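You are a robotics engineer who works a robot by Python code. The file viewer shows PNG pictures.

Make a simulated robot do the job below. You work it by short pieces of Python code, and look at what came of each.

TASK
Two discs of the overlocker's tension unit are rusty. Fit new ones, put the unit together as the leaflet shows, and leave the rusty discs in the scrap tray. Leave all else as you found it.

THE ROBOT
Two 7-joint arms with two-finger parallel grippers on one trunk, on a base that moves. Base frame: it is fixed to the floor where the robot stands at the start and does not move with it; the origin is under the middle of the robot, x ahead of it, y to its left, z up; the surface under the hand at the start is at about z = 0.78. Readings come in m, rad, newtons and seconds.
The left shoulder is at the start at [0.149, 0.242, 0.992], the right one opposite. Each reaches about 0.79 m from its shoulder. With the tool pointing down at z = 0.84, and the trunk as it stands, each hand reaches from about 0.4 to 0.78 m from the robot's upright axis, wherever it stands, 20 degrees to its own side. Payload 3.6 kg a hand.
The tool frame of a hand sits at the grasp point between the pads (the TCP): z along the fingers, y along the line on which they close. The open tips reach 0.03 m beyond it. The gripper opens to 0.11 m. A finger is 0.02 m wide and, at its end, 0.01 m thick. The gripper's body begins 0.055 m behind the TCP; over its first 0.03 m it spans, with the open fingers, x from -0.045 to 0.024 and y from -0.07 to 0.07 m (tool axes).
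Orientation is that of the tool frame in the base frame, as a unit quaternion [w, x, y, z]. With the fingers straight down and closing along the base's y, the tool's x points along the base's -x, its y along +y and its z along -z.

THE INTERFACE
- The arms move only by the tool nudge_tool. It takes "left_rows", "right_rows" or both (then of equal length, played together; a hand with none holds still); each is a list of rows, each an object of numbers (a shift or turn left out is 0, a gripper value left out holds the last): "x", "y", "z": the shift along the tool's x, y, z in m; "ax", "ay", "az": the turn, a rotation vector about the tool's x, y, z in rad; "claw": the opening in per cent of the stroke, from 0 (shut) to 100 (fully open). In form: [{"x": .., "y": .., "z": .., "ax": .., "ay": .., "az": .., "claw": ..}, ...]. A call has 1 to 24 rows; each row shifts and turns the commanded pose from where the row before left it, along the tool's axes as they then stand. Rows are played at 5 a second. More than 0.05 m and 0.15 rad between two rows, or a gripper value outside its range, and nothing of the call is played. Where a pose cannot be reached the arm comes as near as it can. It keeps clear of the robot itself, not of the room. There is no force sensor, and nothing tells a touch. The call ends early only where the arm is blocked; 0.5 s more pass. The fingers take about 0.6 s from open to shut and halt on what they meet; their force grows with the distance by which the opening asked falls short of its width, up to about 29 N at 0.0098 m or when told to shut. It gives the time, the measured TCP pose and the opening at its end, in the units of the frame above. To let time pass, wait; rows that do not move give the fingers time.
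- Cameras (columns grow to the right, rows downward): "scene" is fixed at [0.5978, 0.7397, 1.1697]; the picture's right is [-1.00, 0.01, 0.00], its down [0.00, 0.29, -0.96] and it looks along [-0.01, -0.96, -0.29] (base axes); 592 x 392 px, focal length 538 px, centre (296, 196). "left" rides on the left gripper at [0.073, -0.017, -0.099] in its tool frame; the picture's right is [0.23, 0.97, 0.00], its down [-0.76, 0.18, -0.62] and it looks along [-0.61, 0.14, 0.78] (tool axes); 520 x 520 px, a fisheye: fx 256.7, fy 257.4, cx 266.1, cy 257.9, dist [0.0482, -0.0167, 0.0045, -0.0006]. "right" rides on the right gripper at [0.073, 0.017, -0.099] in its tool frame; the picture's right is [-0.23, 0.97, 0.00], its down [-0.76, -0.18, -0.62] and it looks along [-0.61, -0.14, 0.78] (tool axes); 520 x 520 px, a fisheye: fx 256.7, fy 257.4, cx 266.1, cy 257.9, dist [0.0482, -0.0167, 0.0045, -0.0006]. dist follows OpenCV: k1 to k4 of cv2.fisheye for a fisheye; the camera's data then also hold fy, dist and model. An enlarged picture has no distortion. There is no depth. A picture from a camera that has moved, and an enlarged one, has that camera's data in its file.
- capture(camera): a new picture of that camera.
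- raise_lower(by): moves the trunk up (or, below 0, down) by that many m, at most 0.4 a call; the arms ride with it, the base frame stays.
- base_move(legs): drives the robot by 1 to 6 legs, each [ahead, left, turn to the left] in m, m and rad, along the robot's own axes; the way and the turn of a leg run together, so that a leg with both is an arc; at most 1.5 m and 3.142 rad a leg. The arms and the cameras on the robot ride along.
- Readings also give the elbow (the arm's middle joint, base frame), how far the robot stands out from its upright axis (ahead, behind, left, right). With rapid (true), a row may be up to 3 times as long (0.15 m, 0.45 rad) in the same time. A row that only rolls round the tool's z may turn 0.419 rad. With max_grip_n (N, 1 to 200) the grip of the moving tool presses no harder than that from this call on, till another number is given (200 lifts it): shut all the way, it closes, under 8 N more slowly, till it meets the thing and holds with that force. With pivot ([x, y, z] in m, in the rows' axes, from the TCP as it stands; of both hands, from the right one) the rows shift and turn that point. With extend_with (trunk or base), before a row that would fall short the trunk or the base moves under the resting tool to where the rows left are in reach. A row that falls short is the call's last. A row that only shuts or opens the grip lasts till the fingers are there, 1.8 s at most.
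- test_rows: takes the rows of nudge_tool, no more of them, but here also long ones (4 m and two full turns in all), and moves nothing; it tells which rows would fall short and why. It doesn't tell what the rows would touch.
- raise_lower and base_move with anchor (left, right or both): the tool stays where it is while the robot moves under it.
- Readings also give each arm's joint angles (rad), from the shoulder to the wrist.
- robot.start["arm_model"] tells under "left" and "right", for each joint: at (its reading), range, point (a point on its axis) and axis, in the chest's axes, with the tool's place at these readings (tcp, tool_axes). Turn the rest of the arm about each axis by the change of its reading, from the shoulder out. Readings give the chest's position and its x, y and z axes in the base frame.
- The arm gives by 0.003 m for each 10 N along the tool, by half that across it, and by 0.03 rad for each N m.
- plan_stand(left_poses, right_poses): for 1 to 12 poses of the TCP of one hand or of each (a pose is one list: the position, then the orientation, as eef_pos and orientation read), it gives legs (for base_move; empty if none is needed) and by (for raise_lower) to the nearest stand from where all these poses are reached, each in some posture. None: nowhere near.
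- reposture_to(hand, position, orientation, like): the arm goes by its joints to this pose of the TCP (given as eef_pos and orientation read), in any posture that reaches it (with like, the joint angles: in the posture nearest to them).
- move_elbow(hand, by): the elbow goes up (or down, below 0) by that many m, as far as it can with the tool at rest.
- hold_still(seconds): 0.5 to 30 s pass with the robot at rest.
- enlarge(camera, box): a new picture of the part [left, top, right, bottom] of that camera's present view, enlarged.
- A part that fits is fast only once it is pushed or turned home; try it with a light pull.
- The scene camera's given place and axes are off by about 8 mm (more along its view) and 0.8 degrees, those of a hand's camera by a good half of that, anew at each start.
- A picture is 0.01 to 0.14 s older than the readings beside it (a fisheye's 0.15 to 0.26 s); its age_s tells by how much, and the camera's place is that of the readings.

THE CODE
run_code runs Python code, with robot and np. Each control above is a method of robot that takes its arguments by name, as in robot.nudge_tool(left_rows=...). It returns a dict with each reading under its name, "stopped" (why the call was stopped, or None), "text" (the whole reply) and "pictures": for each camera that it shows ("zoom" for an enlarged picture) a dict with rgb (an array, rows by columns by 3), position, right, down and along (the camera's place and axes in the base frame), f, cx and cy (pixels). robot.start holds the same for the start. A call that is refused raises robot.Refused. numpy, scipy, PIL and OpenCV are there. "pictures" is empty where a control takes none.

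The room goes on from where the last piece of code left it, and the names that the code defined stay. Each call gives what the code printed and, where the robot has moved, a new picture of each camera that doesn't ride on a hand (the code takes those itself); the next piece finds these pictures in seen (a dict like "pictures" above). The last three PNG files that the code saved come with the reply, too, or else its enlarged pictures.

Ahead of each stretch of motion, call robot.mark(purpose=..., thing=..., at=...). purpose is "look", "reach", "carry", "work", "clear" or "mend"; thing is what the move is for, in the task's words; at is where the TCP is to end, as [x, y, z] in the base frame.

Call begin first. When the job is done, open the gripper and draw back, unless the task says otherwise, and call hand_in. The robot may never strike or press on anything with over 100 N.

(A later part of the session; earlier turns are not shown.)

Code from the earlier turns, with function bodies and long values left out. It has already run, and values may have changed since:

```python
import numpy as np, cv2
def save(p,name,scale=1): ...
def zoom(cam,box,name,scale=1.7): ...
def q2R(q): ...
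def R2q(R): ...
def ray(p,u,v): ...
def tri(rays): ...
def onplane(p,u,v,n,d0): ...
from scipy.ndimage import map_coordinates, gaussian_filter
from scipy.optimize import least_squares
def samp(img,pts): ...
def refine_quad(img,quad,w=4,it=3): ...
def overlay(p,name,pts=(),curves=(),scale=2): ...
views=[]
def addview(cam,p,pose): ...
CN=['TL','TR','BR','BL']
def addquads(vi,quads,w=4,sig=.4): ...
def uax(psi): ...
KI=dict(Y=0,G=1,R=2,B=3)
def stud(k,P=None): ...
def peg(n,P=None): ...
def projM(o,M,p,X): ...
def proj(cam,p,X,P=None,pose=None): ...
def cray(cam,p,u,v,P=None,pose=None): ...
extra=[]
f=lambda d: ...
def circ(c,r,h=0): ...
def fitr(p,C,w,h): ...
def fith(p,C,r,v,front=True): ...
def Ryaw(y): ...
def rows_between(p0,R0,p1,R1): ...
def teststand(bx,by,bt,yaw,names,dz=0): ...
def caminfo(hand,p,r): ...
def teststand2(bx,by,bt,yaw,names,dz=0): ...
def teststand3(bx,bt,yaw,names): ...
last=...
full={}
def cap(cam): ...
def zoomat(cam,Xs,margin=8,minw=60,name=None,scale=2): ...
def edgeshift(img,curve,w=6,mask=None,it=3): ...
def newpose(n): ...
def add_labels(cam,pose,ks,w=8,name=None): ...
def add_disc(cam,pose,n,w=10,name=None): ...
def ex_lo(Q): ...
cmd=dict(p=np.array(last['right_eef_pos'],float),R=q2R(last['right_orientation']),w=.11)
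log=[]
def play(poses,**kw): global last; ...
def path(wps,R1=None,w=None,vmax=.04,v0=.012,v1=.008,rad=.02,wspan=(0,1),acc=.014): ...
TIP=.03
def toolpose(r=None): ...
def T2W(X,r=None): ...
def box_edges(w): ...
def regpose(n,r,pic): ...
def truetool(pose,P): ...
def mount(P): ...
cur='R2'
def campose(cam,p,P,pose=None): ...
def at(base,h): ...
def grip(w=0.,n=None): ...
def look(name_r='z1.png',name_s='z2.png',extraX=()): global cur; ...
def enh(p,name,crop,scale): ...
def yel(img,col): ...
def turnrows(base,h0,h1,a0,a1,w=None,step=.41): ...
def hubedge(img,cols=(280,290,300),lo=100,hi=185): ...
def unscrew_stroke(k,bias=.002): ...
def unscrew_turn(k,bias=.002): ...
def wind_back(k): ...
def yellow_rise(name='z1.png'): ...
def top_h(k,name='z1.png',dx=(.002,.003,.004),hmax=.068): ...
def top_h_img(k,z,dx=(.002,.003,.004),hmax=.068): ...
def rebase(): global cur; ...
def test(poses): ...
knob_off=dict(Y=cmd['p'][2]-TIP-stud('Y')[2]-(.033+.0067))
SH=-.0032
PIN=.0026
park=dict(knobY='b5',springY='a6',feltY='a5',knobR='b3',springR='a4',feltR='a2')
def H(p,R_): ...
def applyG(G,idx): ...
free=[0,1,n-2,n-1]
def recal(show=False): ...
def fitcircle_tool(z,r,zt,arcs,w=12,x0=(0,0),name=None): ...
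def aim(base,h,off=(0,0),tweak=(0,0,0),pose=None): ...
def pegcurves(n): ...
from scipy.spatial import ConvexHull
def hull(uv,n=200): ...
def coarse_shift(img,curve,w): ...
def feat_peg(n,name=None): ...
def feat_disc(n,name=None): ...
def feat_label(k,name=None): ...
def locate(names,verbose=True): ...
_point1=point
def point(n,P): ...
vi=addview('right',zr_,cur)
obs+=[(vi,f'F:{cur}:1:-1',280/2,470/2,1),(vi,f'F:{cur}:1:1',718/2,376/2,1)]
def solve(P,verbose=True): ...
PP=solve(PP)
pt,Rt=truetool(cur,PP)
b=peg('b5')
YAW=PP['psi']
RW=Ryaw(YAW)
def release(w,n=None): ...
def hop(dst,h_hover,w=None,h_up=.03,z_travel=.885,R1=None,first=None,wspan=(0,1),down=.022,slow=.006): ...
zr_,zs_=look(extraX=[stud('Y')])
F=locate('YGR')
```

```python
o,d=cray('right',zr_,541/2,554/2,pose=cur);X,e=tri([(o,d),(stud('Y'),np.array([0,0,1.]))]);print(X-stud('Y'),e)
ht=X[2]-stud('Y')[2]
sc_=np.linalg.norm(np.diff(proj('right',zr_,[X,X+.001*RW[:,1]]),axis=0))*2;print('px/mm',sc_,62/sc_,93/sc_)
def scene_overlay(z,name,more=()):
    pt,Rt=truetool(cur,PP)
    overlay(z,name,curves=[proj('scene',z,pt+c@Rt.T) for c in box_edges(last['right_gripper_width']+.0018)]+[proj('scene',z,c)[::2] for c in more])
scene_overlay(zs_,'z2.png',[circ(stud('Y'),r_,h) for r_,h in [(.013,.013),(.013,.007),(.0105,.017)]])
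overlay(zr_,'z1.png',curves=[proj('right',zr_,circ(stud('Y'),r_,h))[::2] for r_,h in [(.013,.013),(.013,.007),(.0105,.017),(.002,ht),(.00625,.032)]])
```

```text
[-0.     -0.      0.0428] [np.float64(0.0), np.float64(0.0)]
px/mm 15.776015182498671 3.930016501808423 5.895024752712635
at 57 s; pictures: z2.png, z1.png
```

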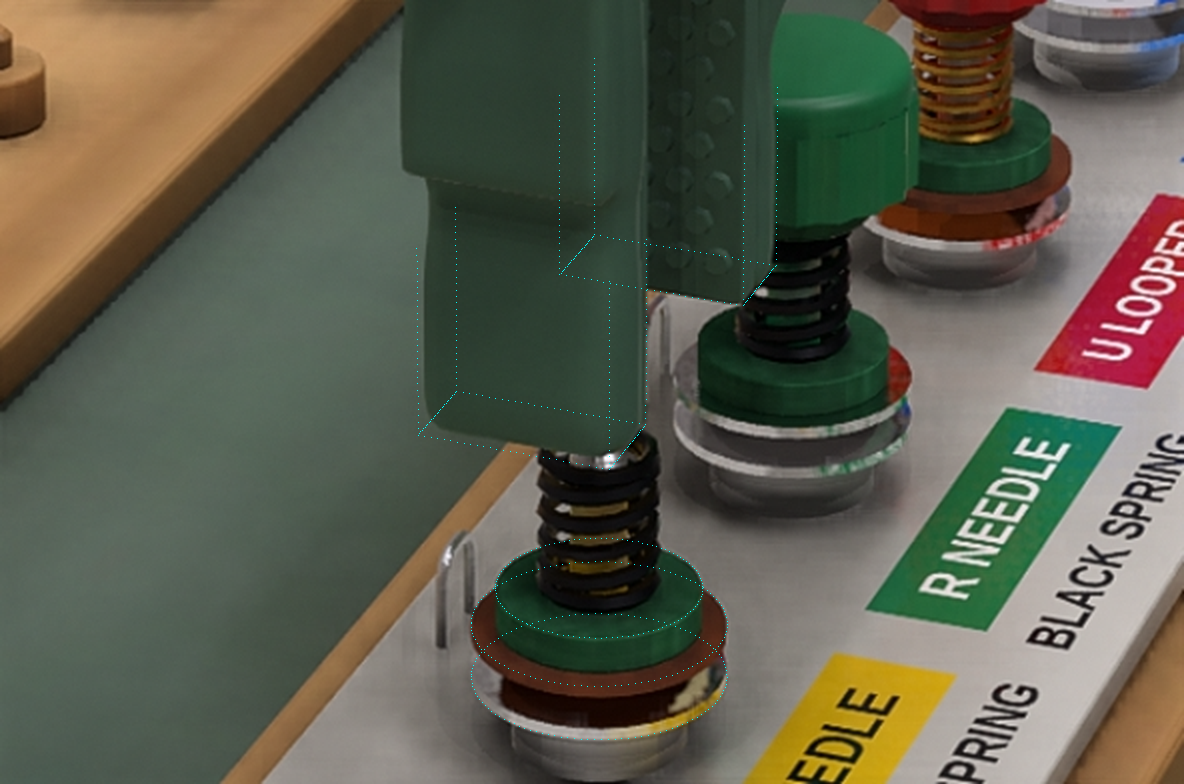

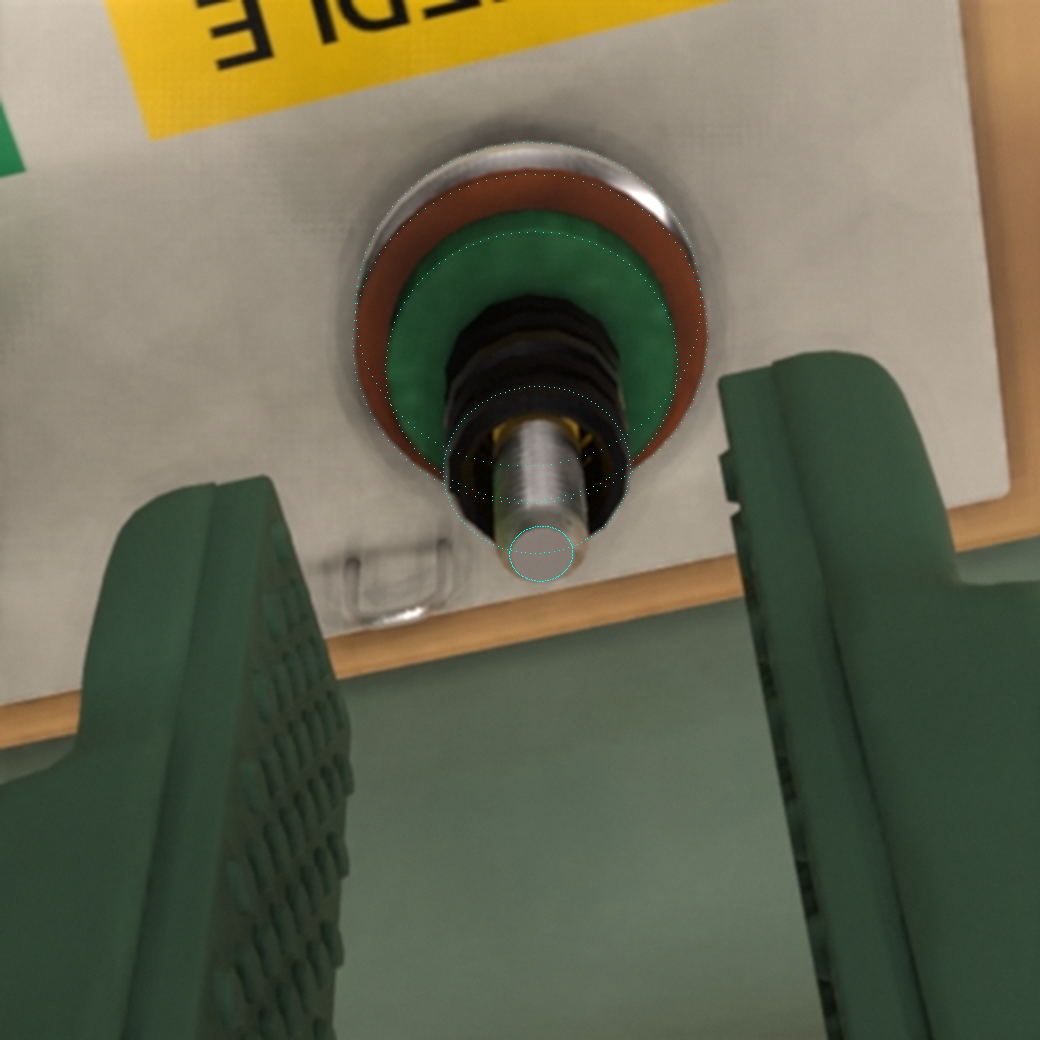

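```python
STUD=.043
def descend(t,w=None,v=.009,v1=.003,v0=.005):
    play(path([t],RW,w,v0=v0,v1=v1,acc=.004,vmax=v))
descend(aim(stud('Y'),.022))
grip(0.,12)
zr_,zs_=look(extraX=[stud('Y')]);F=locate('YG')
def tips(base):
    pt,Rt=truetool(cur,PP);d=pt+Rt[:,2]*TIP-base;return np.r_[RW[:,:2].T@d,d[2]]
print('tips',tips(stud('Y')))
```

```text
t 58.6 cmd [0.5895 0.1007 0.866 ] err mm [-0.1 -0.2 -0.3] rot [-0.003 -0.004 -0.006] w 0.0263 stopped None
t 59.5 cmd [0.5895 0.1007 0.866 ] err mm [-0.2  0.5 -0.3] rot [-0.004 -0.001 -0.006] w 0.0127 stopped None
 locate corr mm [-0.48 -0.59  0.14] mrad [-0.7  0.4  0.4] res 0.5 0.23 tip err vs cmd [-0.7 -0.4 -0.3]
tips [0.0006 0.0005 0.0235]
at 60 s; pictures: scene, z1.png, z2.png
```

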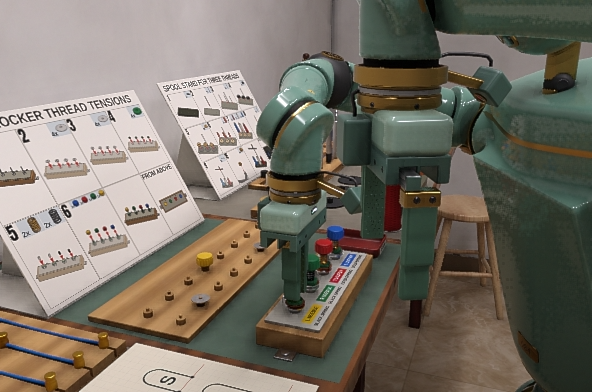

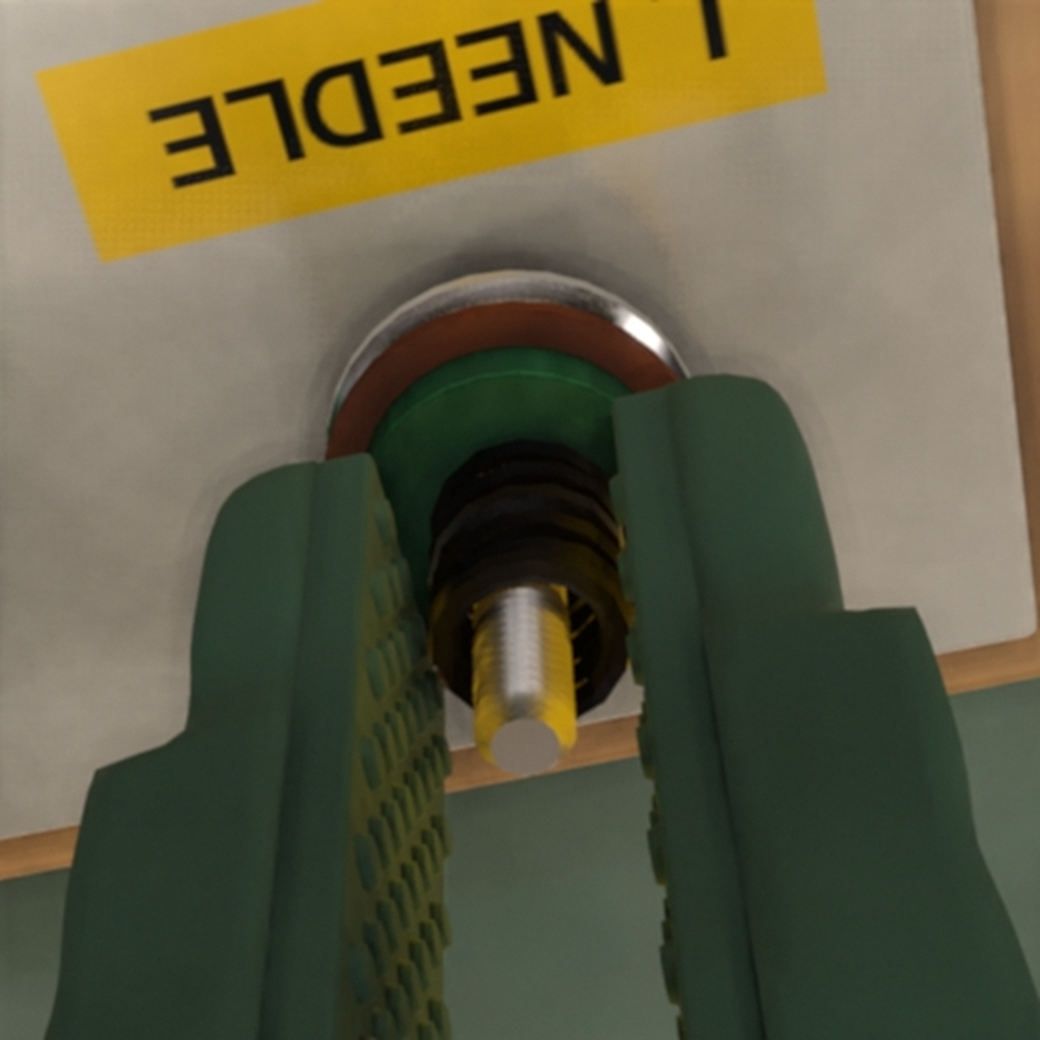

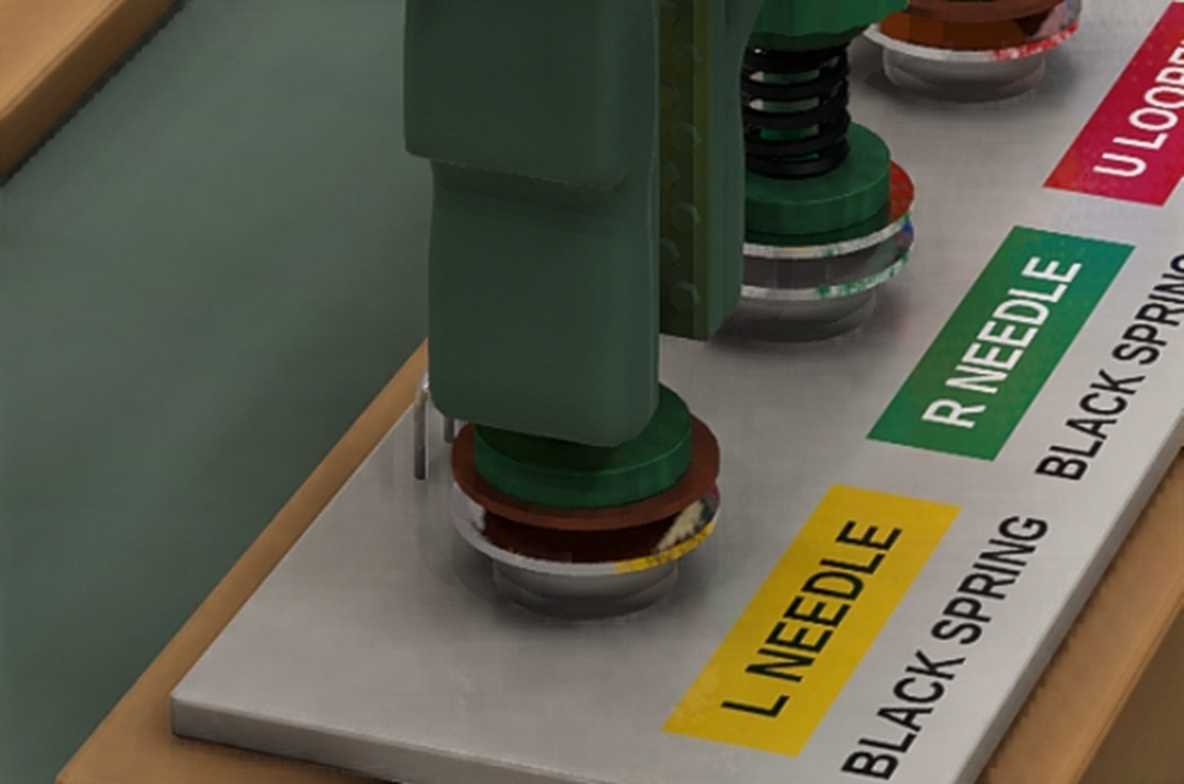

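```python
free.append(len(log)-2);recal()
t_=tips(stud('Y'));held=dict(off=(-t_[0],0),dz=t_[2]-.017)
b=peg(park['springY'])
robot.mark(purpose='carry',thing='black spring to a peg',at=list(at(b,SH+held['dz'])))
play(hop(b-RW[:,0]*held['off'][0],PIN+.004+held['dz'],h_up=.031,slow=.004));free.append(len(log)-1)
zr_,zs_=look(extraX=[b]);F=locate(['a5','a4','da7','a8','b7','da3']);print(tips(b),held)
```

```text
recal [-0.9 -1.3 -1.  -0.  -0.2 -0.4]
t 62.4 cmd [ 0.703  -0.0058  0.8438] err mm [-1.  -0.1 -0.8] rot [-0.004  0.001 -0.006] w 0.0128 stopped None
 locate corr mm [0.14 0.27 2.87] mrad [-0.1 -0.  -0.2] res 0.4 0.18 tip err vs cmd [-1.1  0.4  2.1]
[ 0.0018 -0.0001  0.0152] {'off': (np.float64(-0.0006228073570605191), 0), 'dz': np.float64(0.006543758947484726)}
at 62 s; pictures: scene, z1.png, z2.png
```

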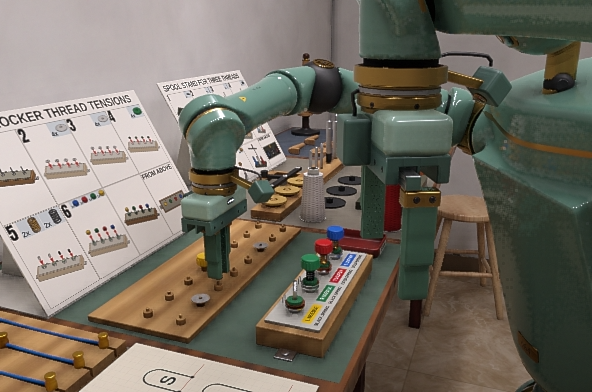

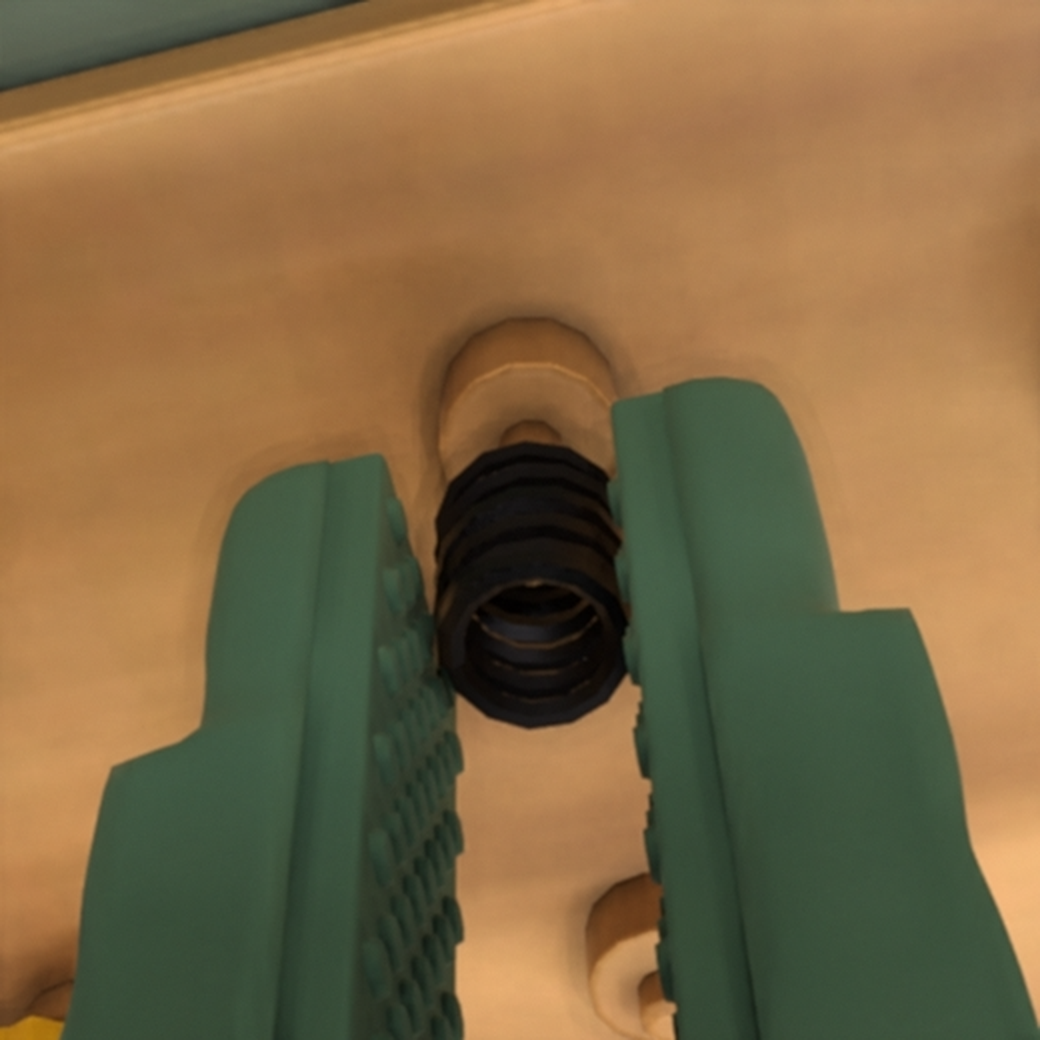

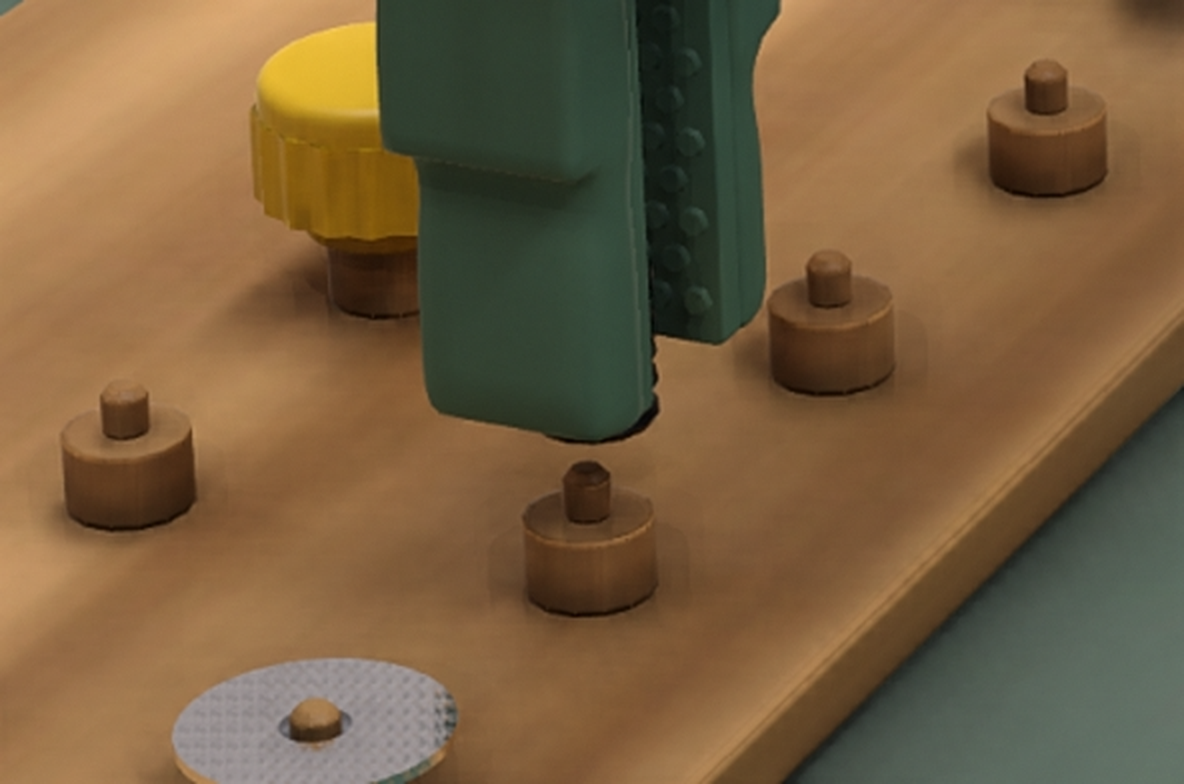

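```python
for nm,(z,X,uv,s) in zip(['Pa5','Pa4','Da7','Pa8','Pb7','Da3'],F):
    obs.append((addview('right',z,cur),nm,uv[0],uv[1],1.))
vi=addview('scene',zs_,'S')
obs+=[(vi,f'F:{cur}:1:1',651/2,408/2,1.2),(vi,f'F:{cur}:1:-1',722/2,343/2,1.2)]
obs[:]=[o for o in obs if not(o[1]=='Pa5' and views[o[0]]['pose']=='R8')]
scene_overlay(zs_,'z2.png',[circ(b,.00635,h) for h in (SH,-.011)])
extra[1]=lambda Q:[(Q['fx']-.0098)/.0003,(Q['fd']-.0009)/.0005,(Q['fz']-.0298)/.0002,(Q['pitch']-.06)/.0003,(Q['bp']-.052)/.0005,(Q['bq']-Q['bp'])/.0003,(Q['psi']-Q['bpsi'])/.0005]
P2=solve(PP)
```

```text
cost 72.5695986325722 n 312
ux=0.5891(0.4) uy=0.0996(0.4) uz=0.8120(0.6) psi=-0.3720(1.6) pitch=0.0600(0.1) lw=0.0501(0.1) lh=0.0134(0.0) lo=0.0236(0.2) bx=0.6467(0.4) by=-0.1514(0.4) bz=0.8003(0.6) bpsi=-0.3721(1.6) bp=0.0520(0.1) bq=0.0520(0.1) scene0=-0.0096(0.8) scene1=0.0048(1.6) scene2=0.0011(1.3) scene3=0.0016(1.4) scene4=0.0001(0.8) scene5=0.0116(1.5) left0=-0.0041(3.6) left1=0.0025(2.7) left2=0.0027(2.0) left3=0.0014(0.9) left4=-0.0003(1.2) left5=0.0021(1.3) right0=0.0076(1.6) right1=-0.0040(1.2) right2=0.0034(1.3) right3=-0.0039(0.2) right4=-0.0004(0.3) right5=0.0009(0.3) fx=0.0098(0.1) fd=0.0010(0.1) fz=0.0298(0.2)
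big [(0, 'GBR', array([ 0.8, -0.4])), (19, 'F:R2:1:1', array([-1.9,  3.3])), (20, 'F:R0:1:-1', array([ 0.6, -1.5])), (20, 'F:R0:-1:-1', array([ 1.5, -0.7])), (28, 'Da3', array([-2.7,  1.2])), (30, 'F:R8:1:1', array([-0.4, -2.3])), (30, 'F:R8:1:-1', array([ 0.4, -2.5])), (38, 'F:R11:1:1', array([-1.4, -6.5])), (38, 'F:R11:1:-1', array([-0.7, -5.6]))]
R0 [-0.45  0.12 -0.02  0.02 -0.13 -0.49]
R1 [ 0.35 -0.4   0.7  -0.08 -0.1  -0.13]
R11 [-0.67 -0.55 -0.3   0.16  0.18  1.97]
R2 [ 1.46  0.35  0.22  0.15 -0.14 -1.34]
R8 [-0.4   0.75 -0.51 -0.29  0.17  0.58]
at 62 s; pictures: z2.png
```

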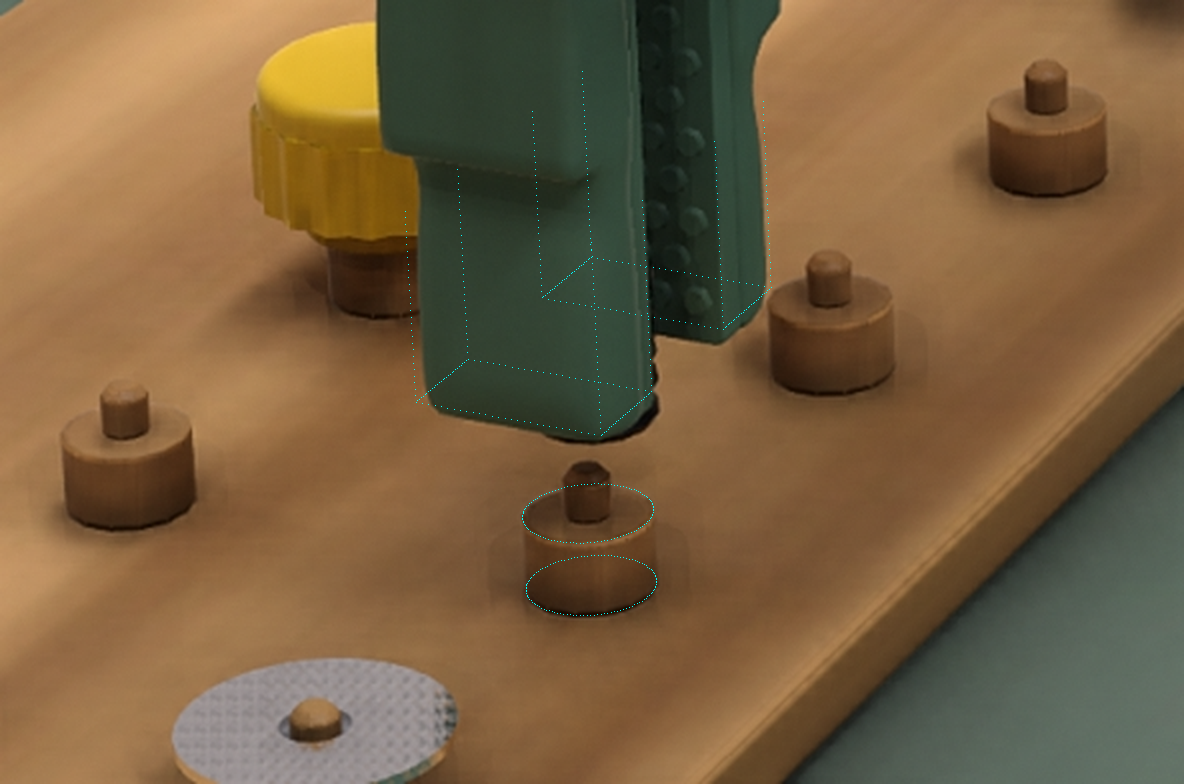

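```python
import time
time.sleep(.5)
old=full['right']
zr_,zs_=look(extraX=[b]);print(full['right']['age_s'],full['right']['position'],old['position']);F=locate(['a5','a4','da7','a8','b7','da3']);print(tips(b))
scene_overlay(zs_,'z2.png',[circ(b,.00635,h) for h in (SH,-.011)])
pt,Rt=truetool(cur,PP)
overlay(zr_,'z1.png',curves=[proj('right',zr_,pt+c@Rt.T) for c in box_edges(last['right_gripper_width']+.0018)]+[proj('right',zr_,c)[::2] for c in pegcurves('a6')])
```

```text
0.196 [0.6395 0.0388 0.9421] [0.6395 0.0388 0.9421]
 locate corr mm [0.14 0.27 2.87] mrad [-0.1 -0.  -0.2] res 0.3 0.17 tip err vs cmd [-1.1  0.4  2.1]
[ 0.0018 -0.0001  0.0152]
at 62 s; pictures: z2.png, z1.png
```

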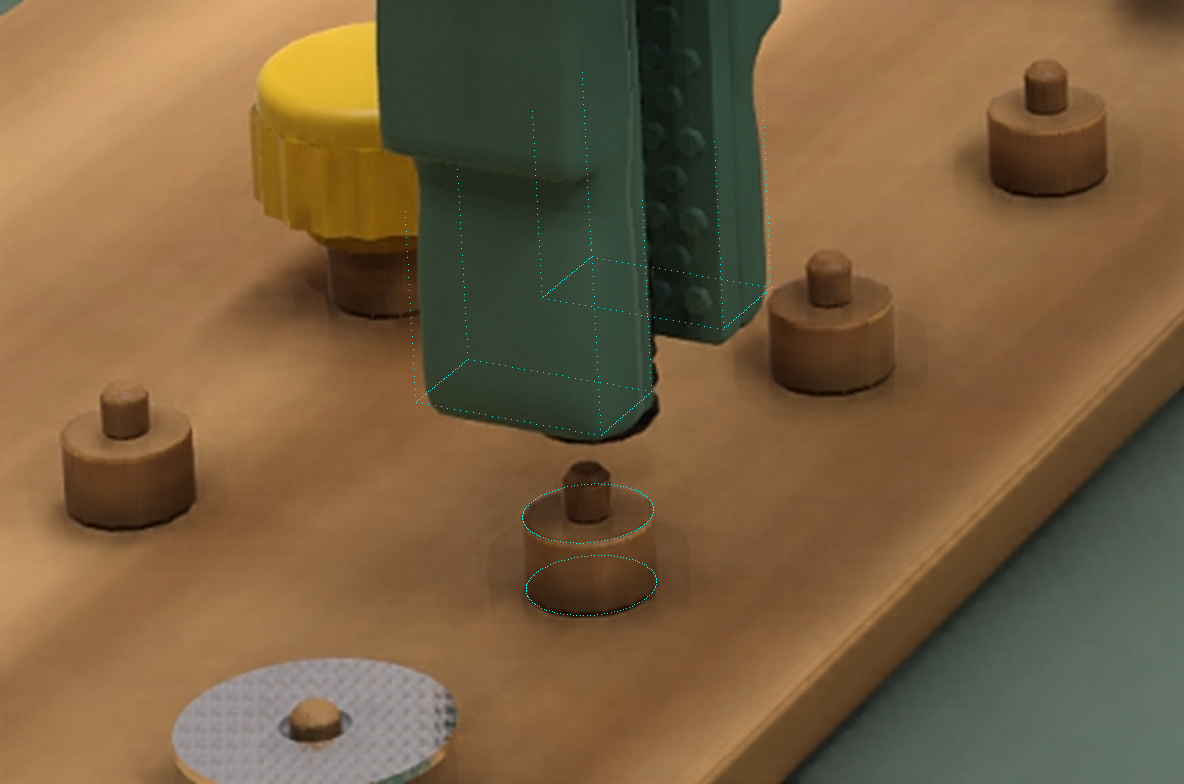

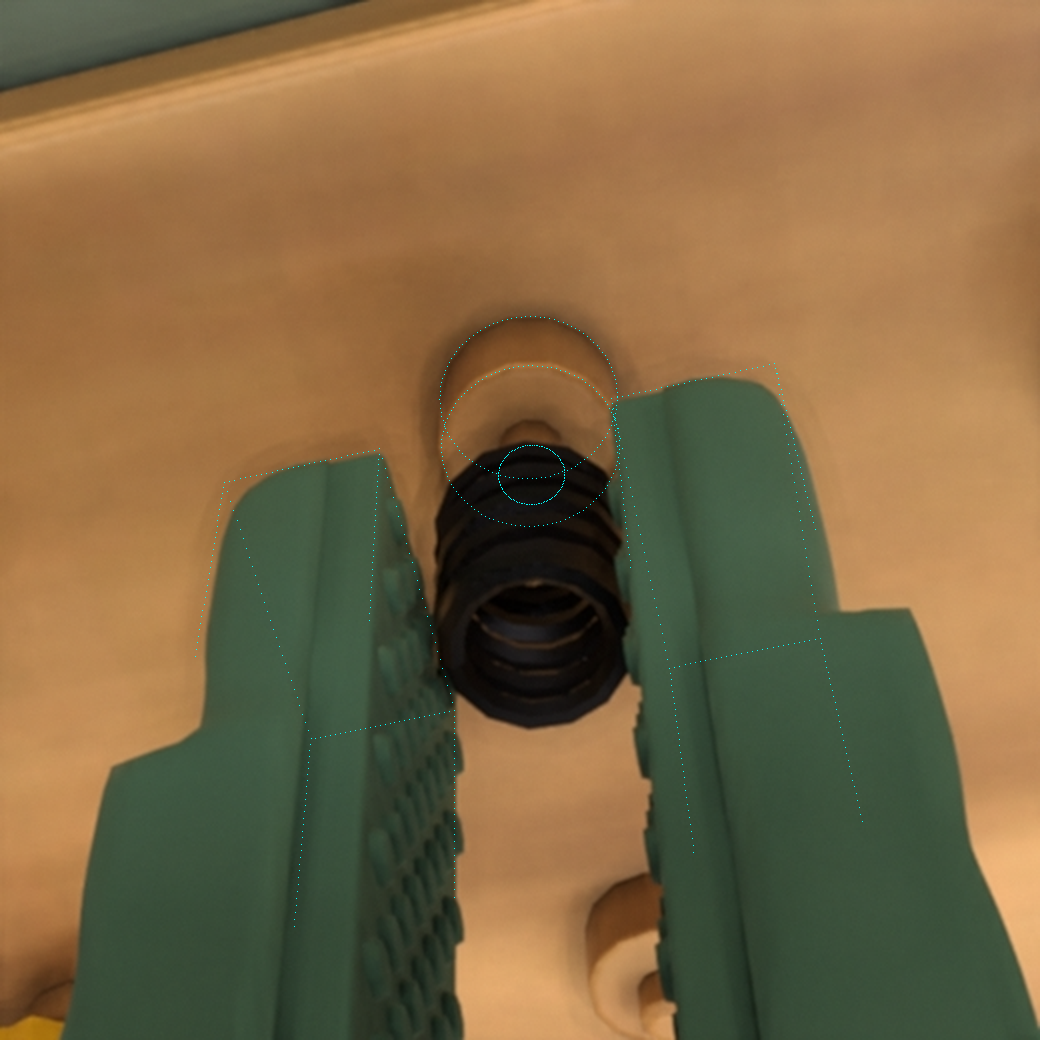

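```python
obs[:]=[o for o in obs if not(views[o[0]]['pose'] in('R8','R11') and o[1][0]!='F') and not(views[o[0]]['cam']=='scene' and o[1].startswith(('F:R8','F:R11')))]
extra[1]=lambda Q:[(Q['fx']-.0098)/.0003,(Q['fd']-.0009)/.0005,(Q['fz']-.0298)/.0002,(Q['pitch']-.06)/.0001,(Q['bp']-.052)/.0001,(Q['bq']-.052)/.0001,(Q['psi']-Q['bpsi'])/.0005]
PP=solve(PP)
def dwell(P,n=2): return P+[(P[-1][0],P[-1][1],None)]*n
def descend(t,w=None,v=.009,v1=.003,v0=.005,n=2):
    play(dwell(path([t],RW,w,v0=v0,v1=v1,acc=.004,vmax=v),n))
b=peg(park['springY'])
descend(at(b-RW[:,0]*held['off'][0],SH+held['dz']+.0006)+[.0007,0,0])
def addstatic(names,F):
    i=0
    for n in names:
        for nm in ([n+c for c in CN] if n in KI else ['D'+n[1:]] if n[0]=='d' else ['P'+n]):
            z,X,uv,s=F[i];i+=1;obs.append((addview('right',z,cur),nm,uv[0],uv[1],s))
zr_,zs_=look(extraX=[b]);N_=['a5','a4','da7','a8','b7','da3'];F=locate(N_);print(tips(b),SH+held['dz'])
scene_overlay(zs_,'z3.png',[circ(b,.00635,h) for h in (SH,-.011)])
```

```text
cost 30.70051783251035 n 276
ux=0.5894(0.6) uy=0.0995(0.5) uz=0.8125(0.6) psi=-0.3713(1.7) pitch=0.0600(0.1) lw=0.0501(0.1) lh=0.0134(0.0) lo=0.0236(0.1) bx=0.6473(0.6) by=-0.1514(0.5) bz=0.8011(0.7) bpsi=-0.3713(1.8) bp=0.0520(0.1) bq=0.0520(0.1) scene0=-0.0091(0.8) scene1=0.0036(1.8) scene2=0.0025(1.5) scene3=0.0022(1.5) scene4=0.0000(0.8) scene5=0.0118(1.0) left0=-0.0050(3.7) left1=0.0019(2.7) left2=0.0017(2.0) left3=0.0012(0.8) left4=-0.0003(1.2) left5=0.0024(1.3) right0=0.0056(2.0) right1=-0.0030(1.4) right2=0.0030(1.4) right3=-0.0040(0.2) right4=-0.0009(0.3) right5=0.0017(0.3) fx=0.0098(0.1) fd=0.0008(0.1) fz=0.0298(0.2)
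big [(0, 'GBR', array([ 0.7, -0.4])), (20, 'F:R0:1:-1', array([ 0.2, -1.3])), (20, 'F:R0:-1:-1', array([ 1.2, -0.6]))]
R0 [-0.17 -0.02  0.02  0.06 -0.03 -0.12]
R1 [ 0.04 -0.33  0.44 -0.27 -0.03  0.78]
R11 [ 0.  0.  0.  0. -0.  0.]
R2 [ 0.04  0.61 -0.24  0.19  0.05 -0.46]
R8 [-0.  0.  0.  0. -0.  0.]
t 63.5 cmd [ 0.704  -0.0058  0.8351] err mm [-1.  -0.2 -1.3] rot [-0.004 -0.001 -0.006] w 0.0128 stopped None
 locate corr mm [0.   0.36 0.81] mrad [-0.6  0.8  0.4] res 1.5 0.64 tip err vs cmd [-0.8  0.  -0.4]
[ 0.0008 -0.      0.0035] 0.003343758947484726
at 64 s; pictures: scene, z1.png, z2.png, z3.png
```

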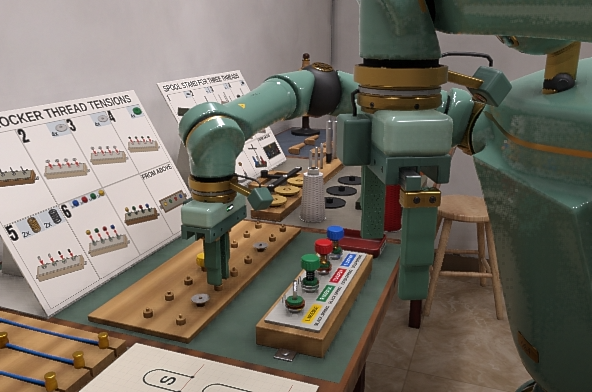

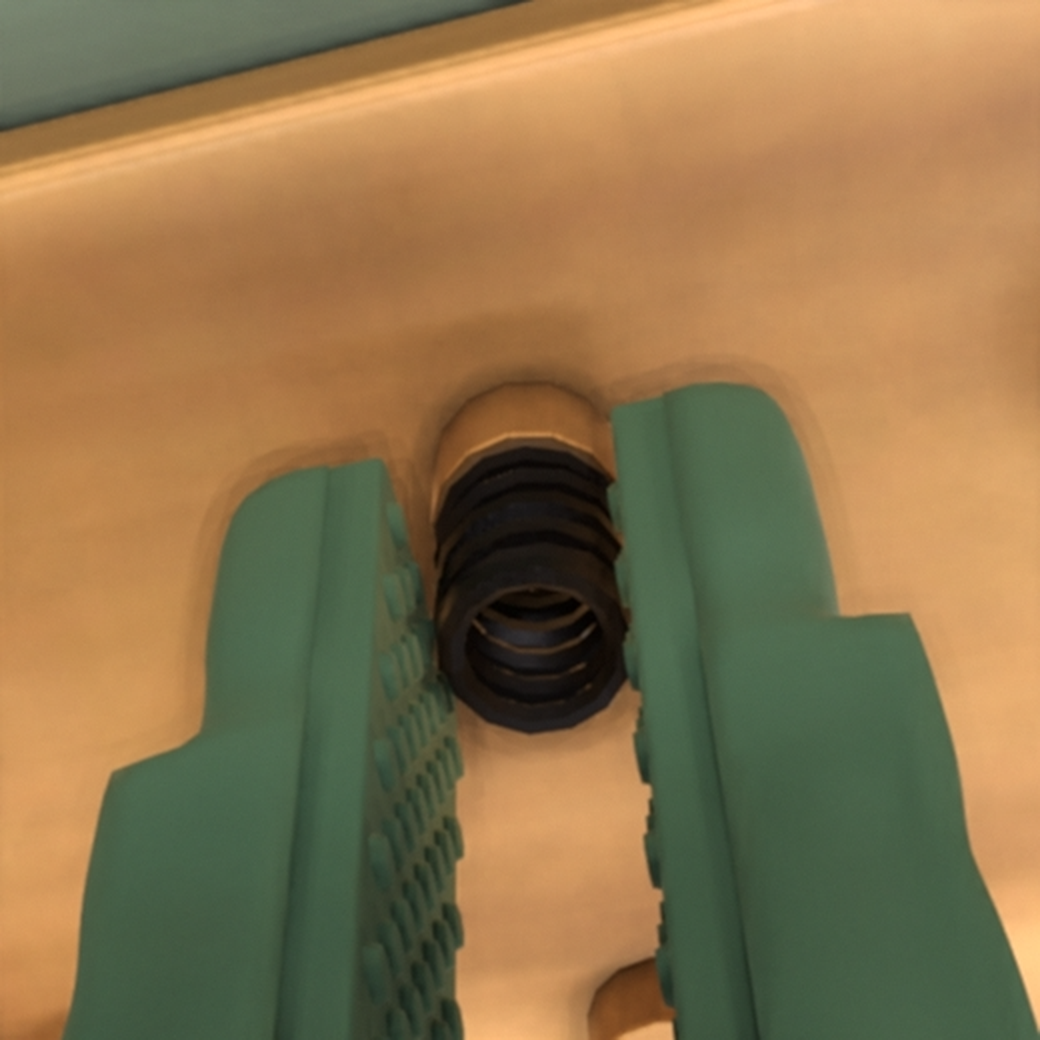

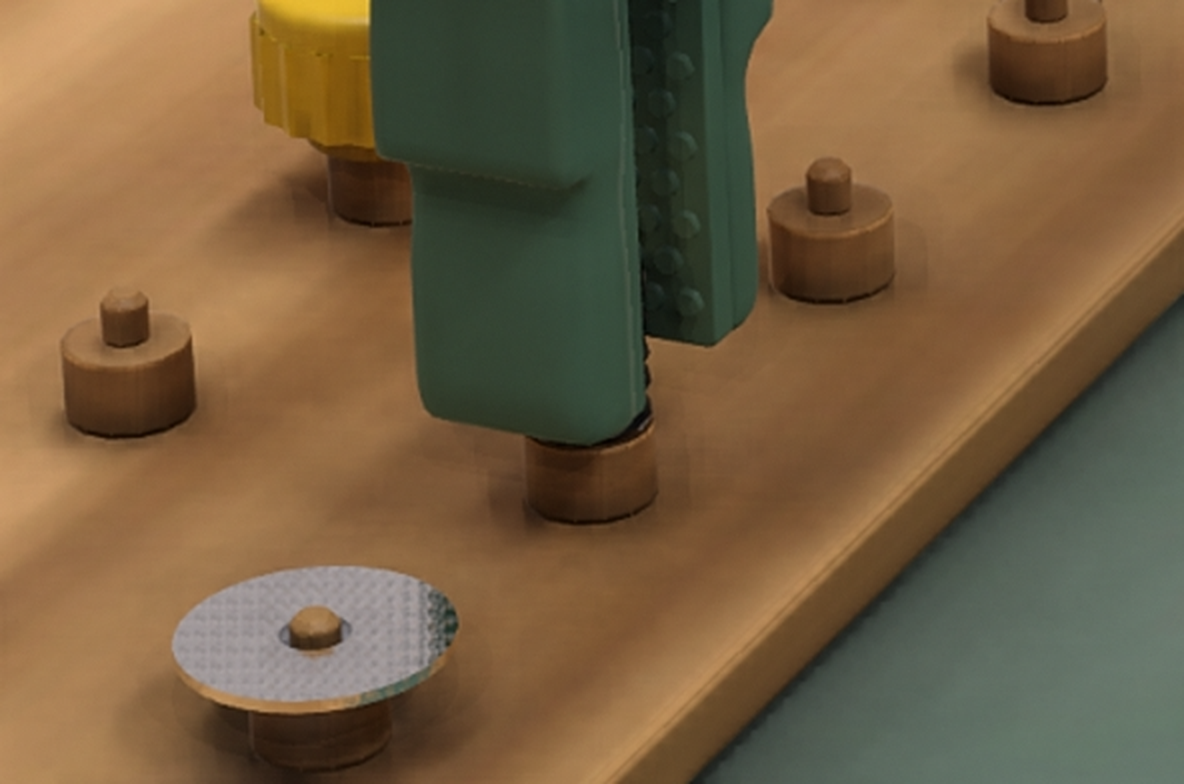

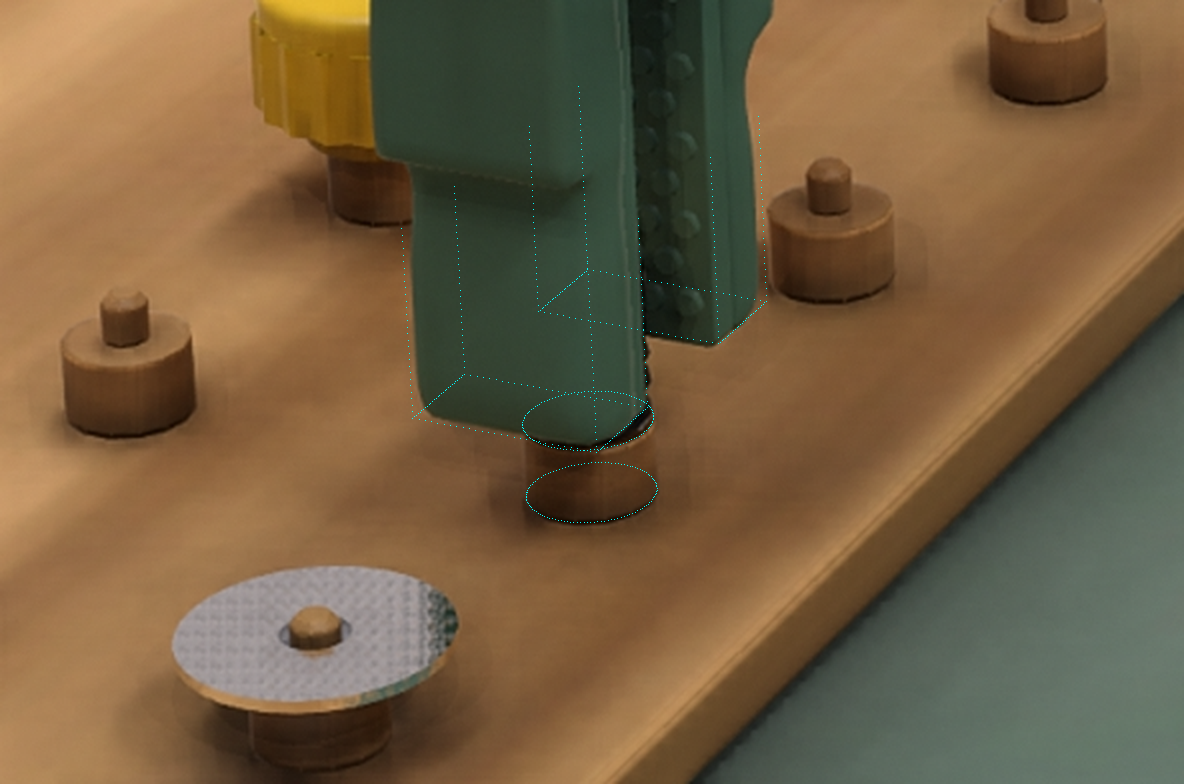

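```python
free=[i for i in free if i>18]+[len(log)-1];recal()
robot.mark(purpose='clear',thing='black spring',at=list(cmd['p']+[0,0,.03]))
release(.024)
robot.mark(purpose='reach',thing='felt washer on the yellow stud',at=list(at(stud('Y'),.0143)))
play(dwell(hop(stud('Y'),.023,.031,h_up=.016,down=.04)));free.append(len(log)-1)
zr_,zs_=look(extraX=[stud('Y')]);F=locate('YG');print(tips(stud('Y')))
scene_overlay(zs_,'z2.png')
_=zoomat('scene',[peg('a6')+[0,0,.02],peg('a6')-[0,0,.012]],name='z3.png')
```

```text
recal [-1.8 -0.3 -5.1 -0.7 -0.1 -0.9]
t 64.1 cmd [ 0.7032 -0.0065  0.8343] err mm [ 0.2  0.3 -2.1] rot [-0.005 -0.     0.011] w 0.0238 stopped None
t 67.2 cmd [0.5894 0.0995 0.8655] err mm [1.  0.5 1.3] rot [0.005 0.003 0.002] w 0.0317 stopped None
 locate corr mm [-0.84 -0.4   0.65] mrad [-0.5  0.5 -0.5] res 0.4 0.24 tip err vs cmd [0.1 0.1 1.5]
[-0.      0.0001  0.0245]
at 67 s; pictures: scene, z1.png, z2.png, z3.png
```

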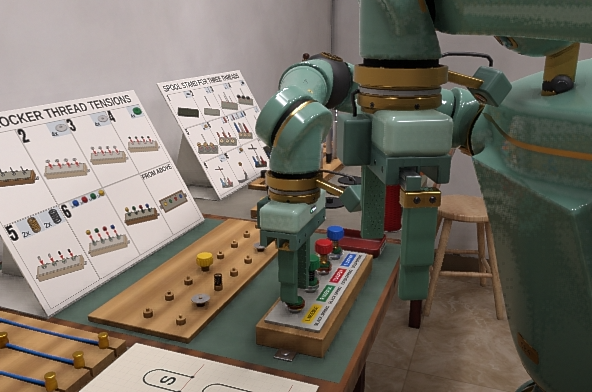

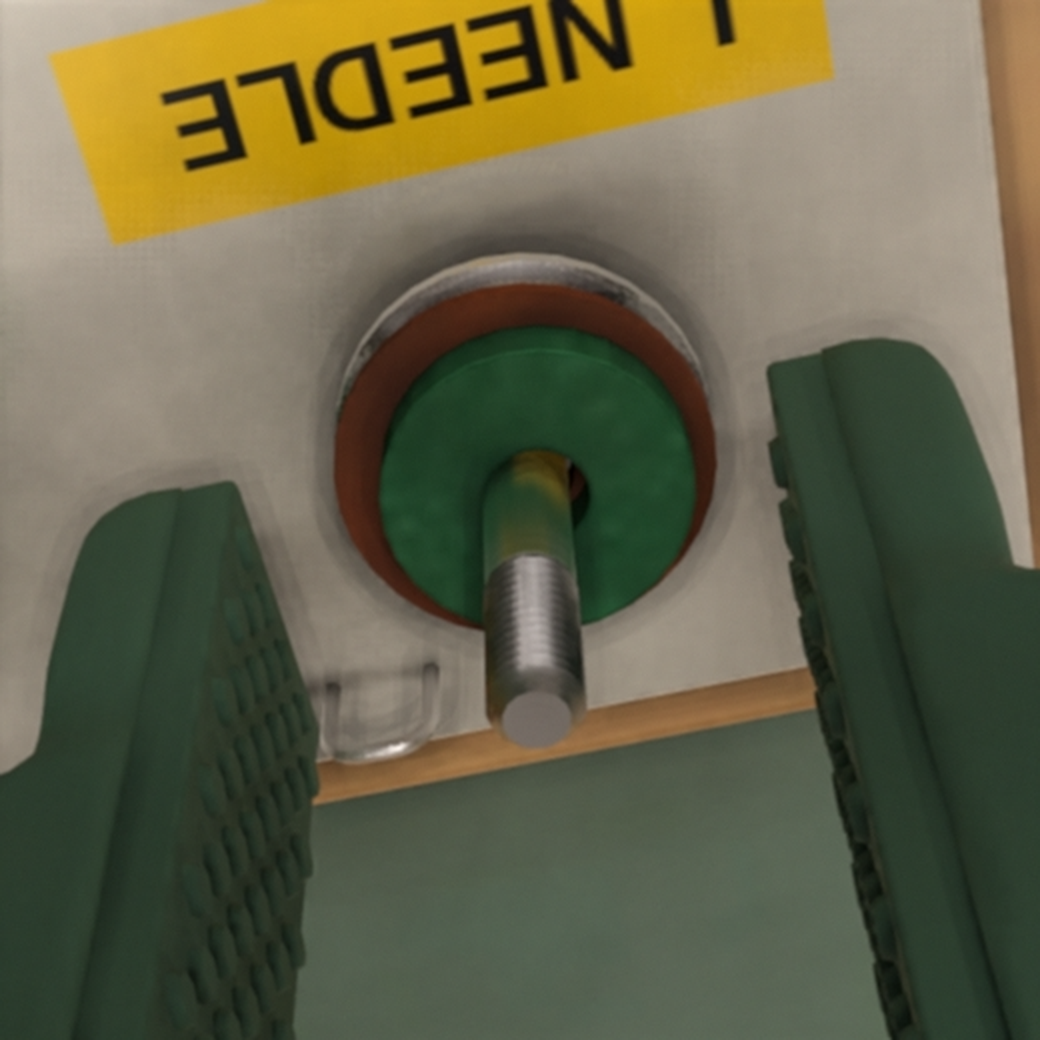

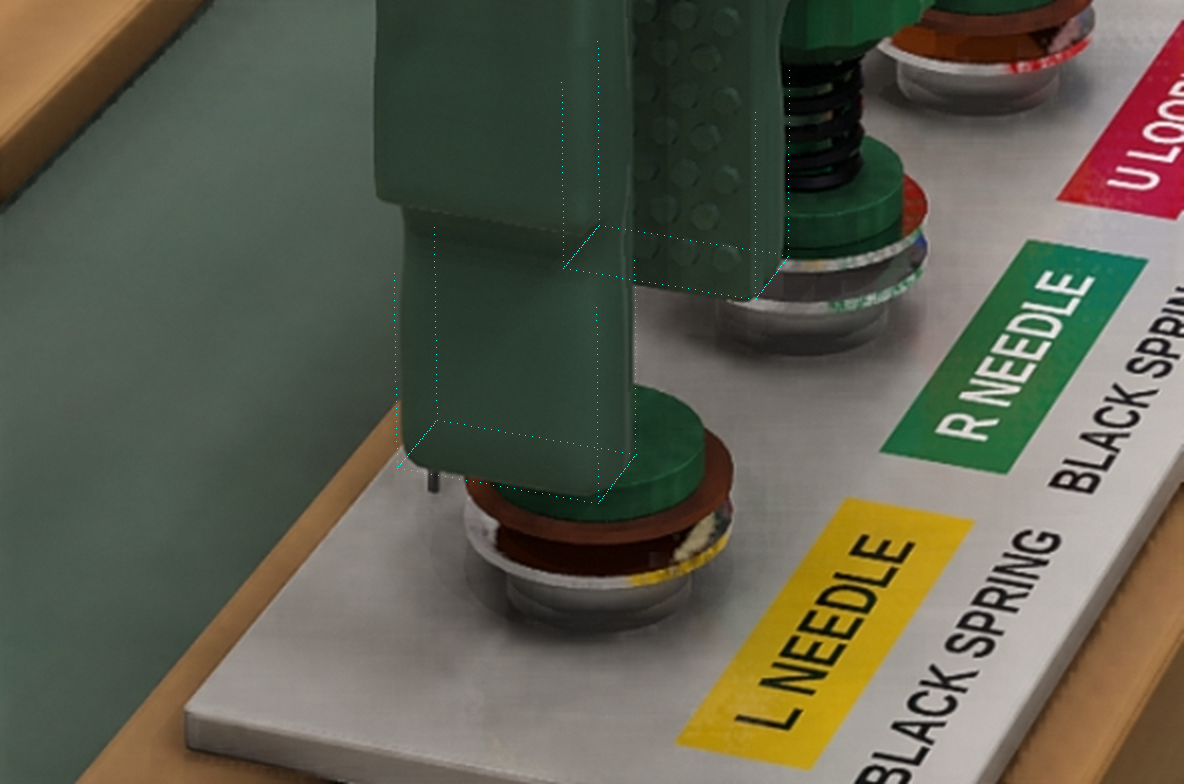

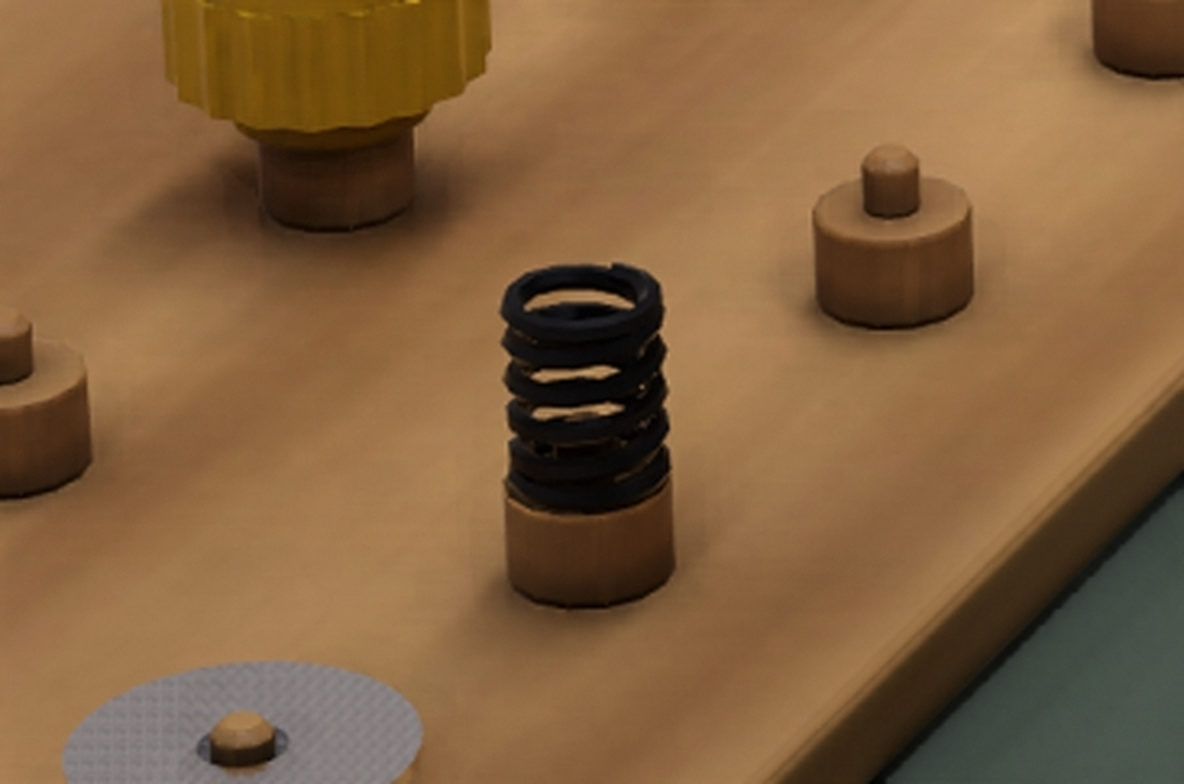

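```python
def settle_to(base,h,names,off=(0,0),tolz=.0006,tolxy=.0007,w=None,maxit=2,**kw):
    """go down to tips at h over base; mend a rest error once if it matters"""
    global zr_,zs_,F
    for it in range(maxit):
        descend(aim(base,h,off),w,**kw)
        zr_,zs_=look(extraX=[base]);F=locate(names);t_=tips(base)+[off[0],off[1],-h];print(' off by',np.round(t_*1000,2))
        if abs(t_[2])<tolz and np.abs(t_[:2]).max()<tolxy: return True
    return False
ok=settle_to(stud('Y'),.0141,'YG',tolz=.0007,tolxy=.001)
if ok:
    grip(0.,10)
    zr_,zs_=look(extraX=[stud('Y')]);F=locate('YG');print(tips(stud('Y')))
```

```text
t 68.3 cmd [0.5894 0.0994 0.855 ] err mm [0.6 0.7 1.4] rot [0.007 0.007 0.004] w 0.0303 stopped None
 locate corr mm [ 0.07 -0.31 -0.34] mrad [-0.3  0.1 -0.6] res 0.5 0.25 tip err vs cmd [0.5 0.4 0.9]
 off by [-0.28  0.43 -0.62]
t 69.1 cmd [0.5894 0.0994 0.855 ] err mm [0.5 0.7 1.2] rot [ 0.004 -0.001  0.002] w 0.0251 stopped None
 locate corr mm [-1.13 -0.87  0.15] mrad [-0.8  0.7 -0.2] res 0.7 0.46 tip err vs cmd [-0.3 -0.3  1.3]
[ 0.0002 -0.0005  0.0138]
at 69 s; pictures: scene, z1.png, z2.png
```

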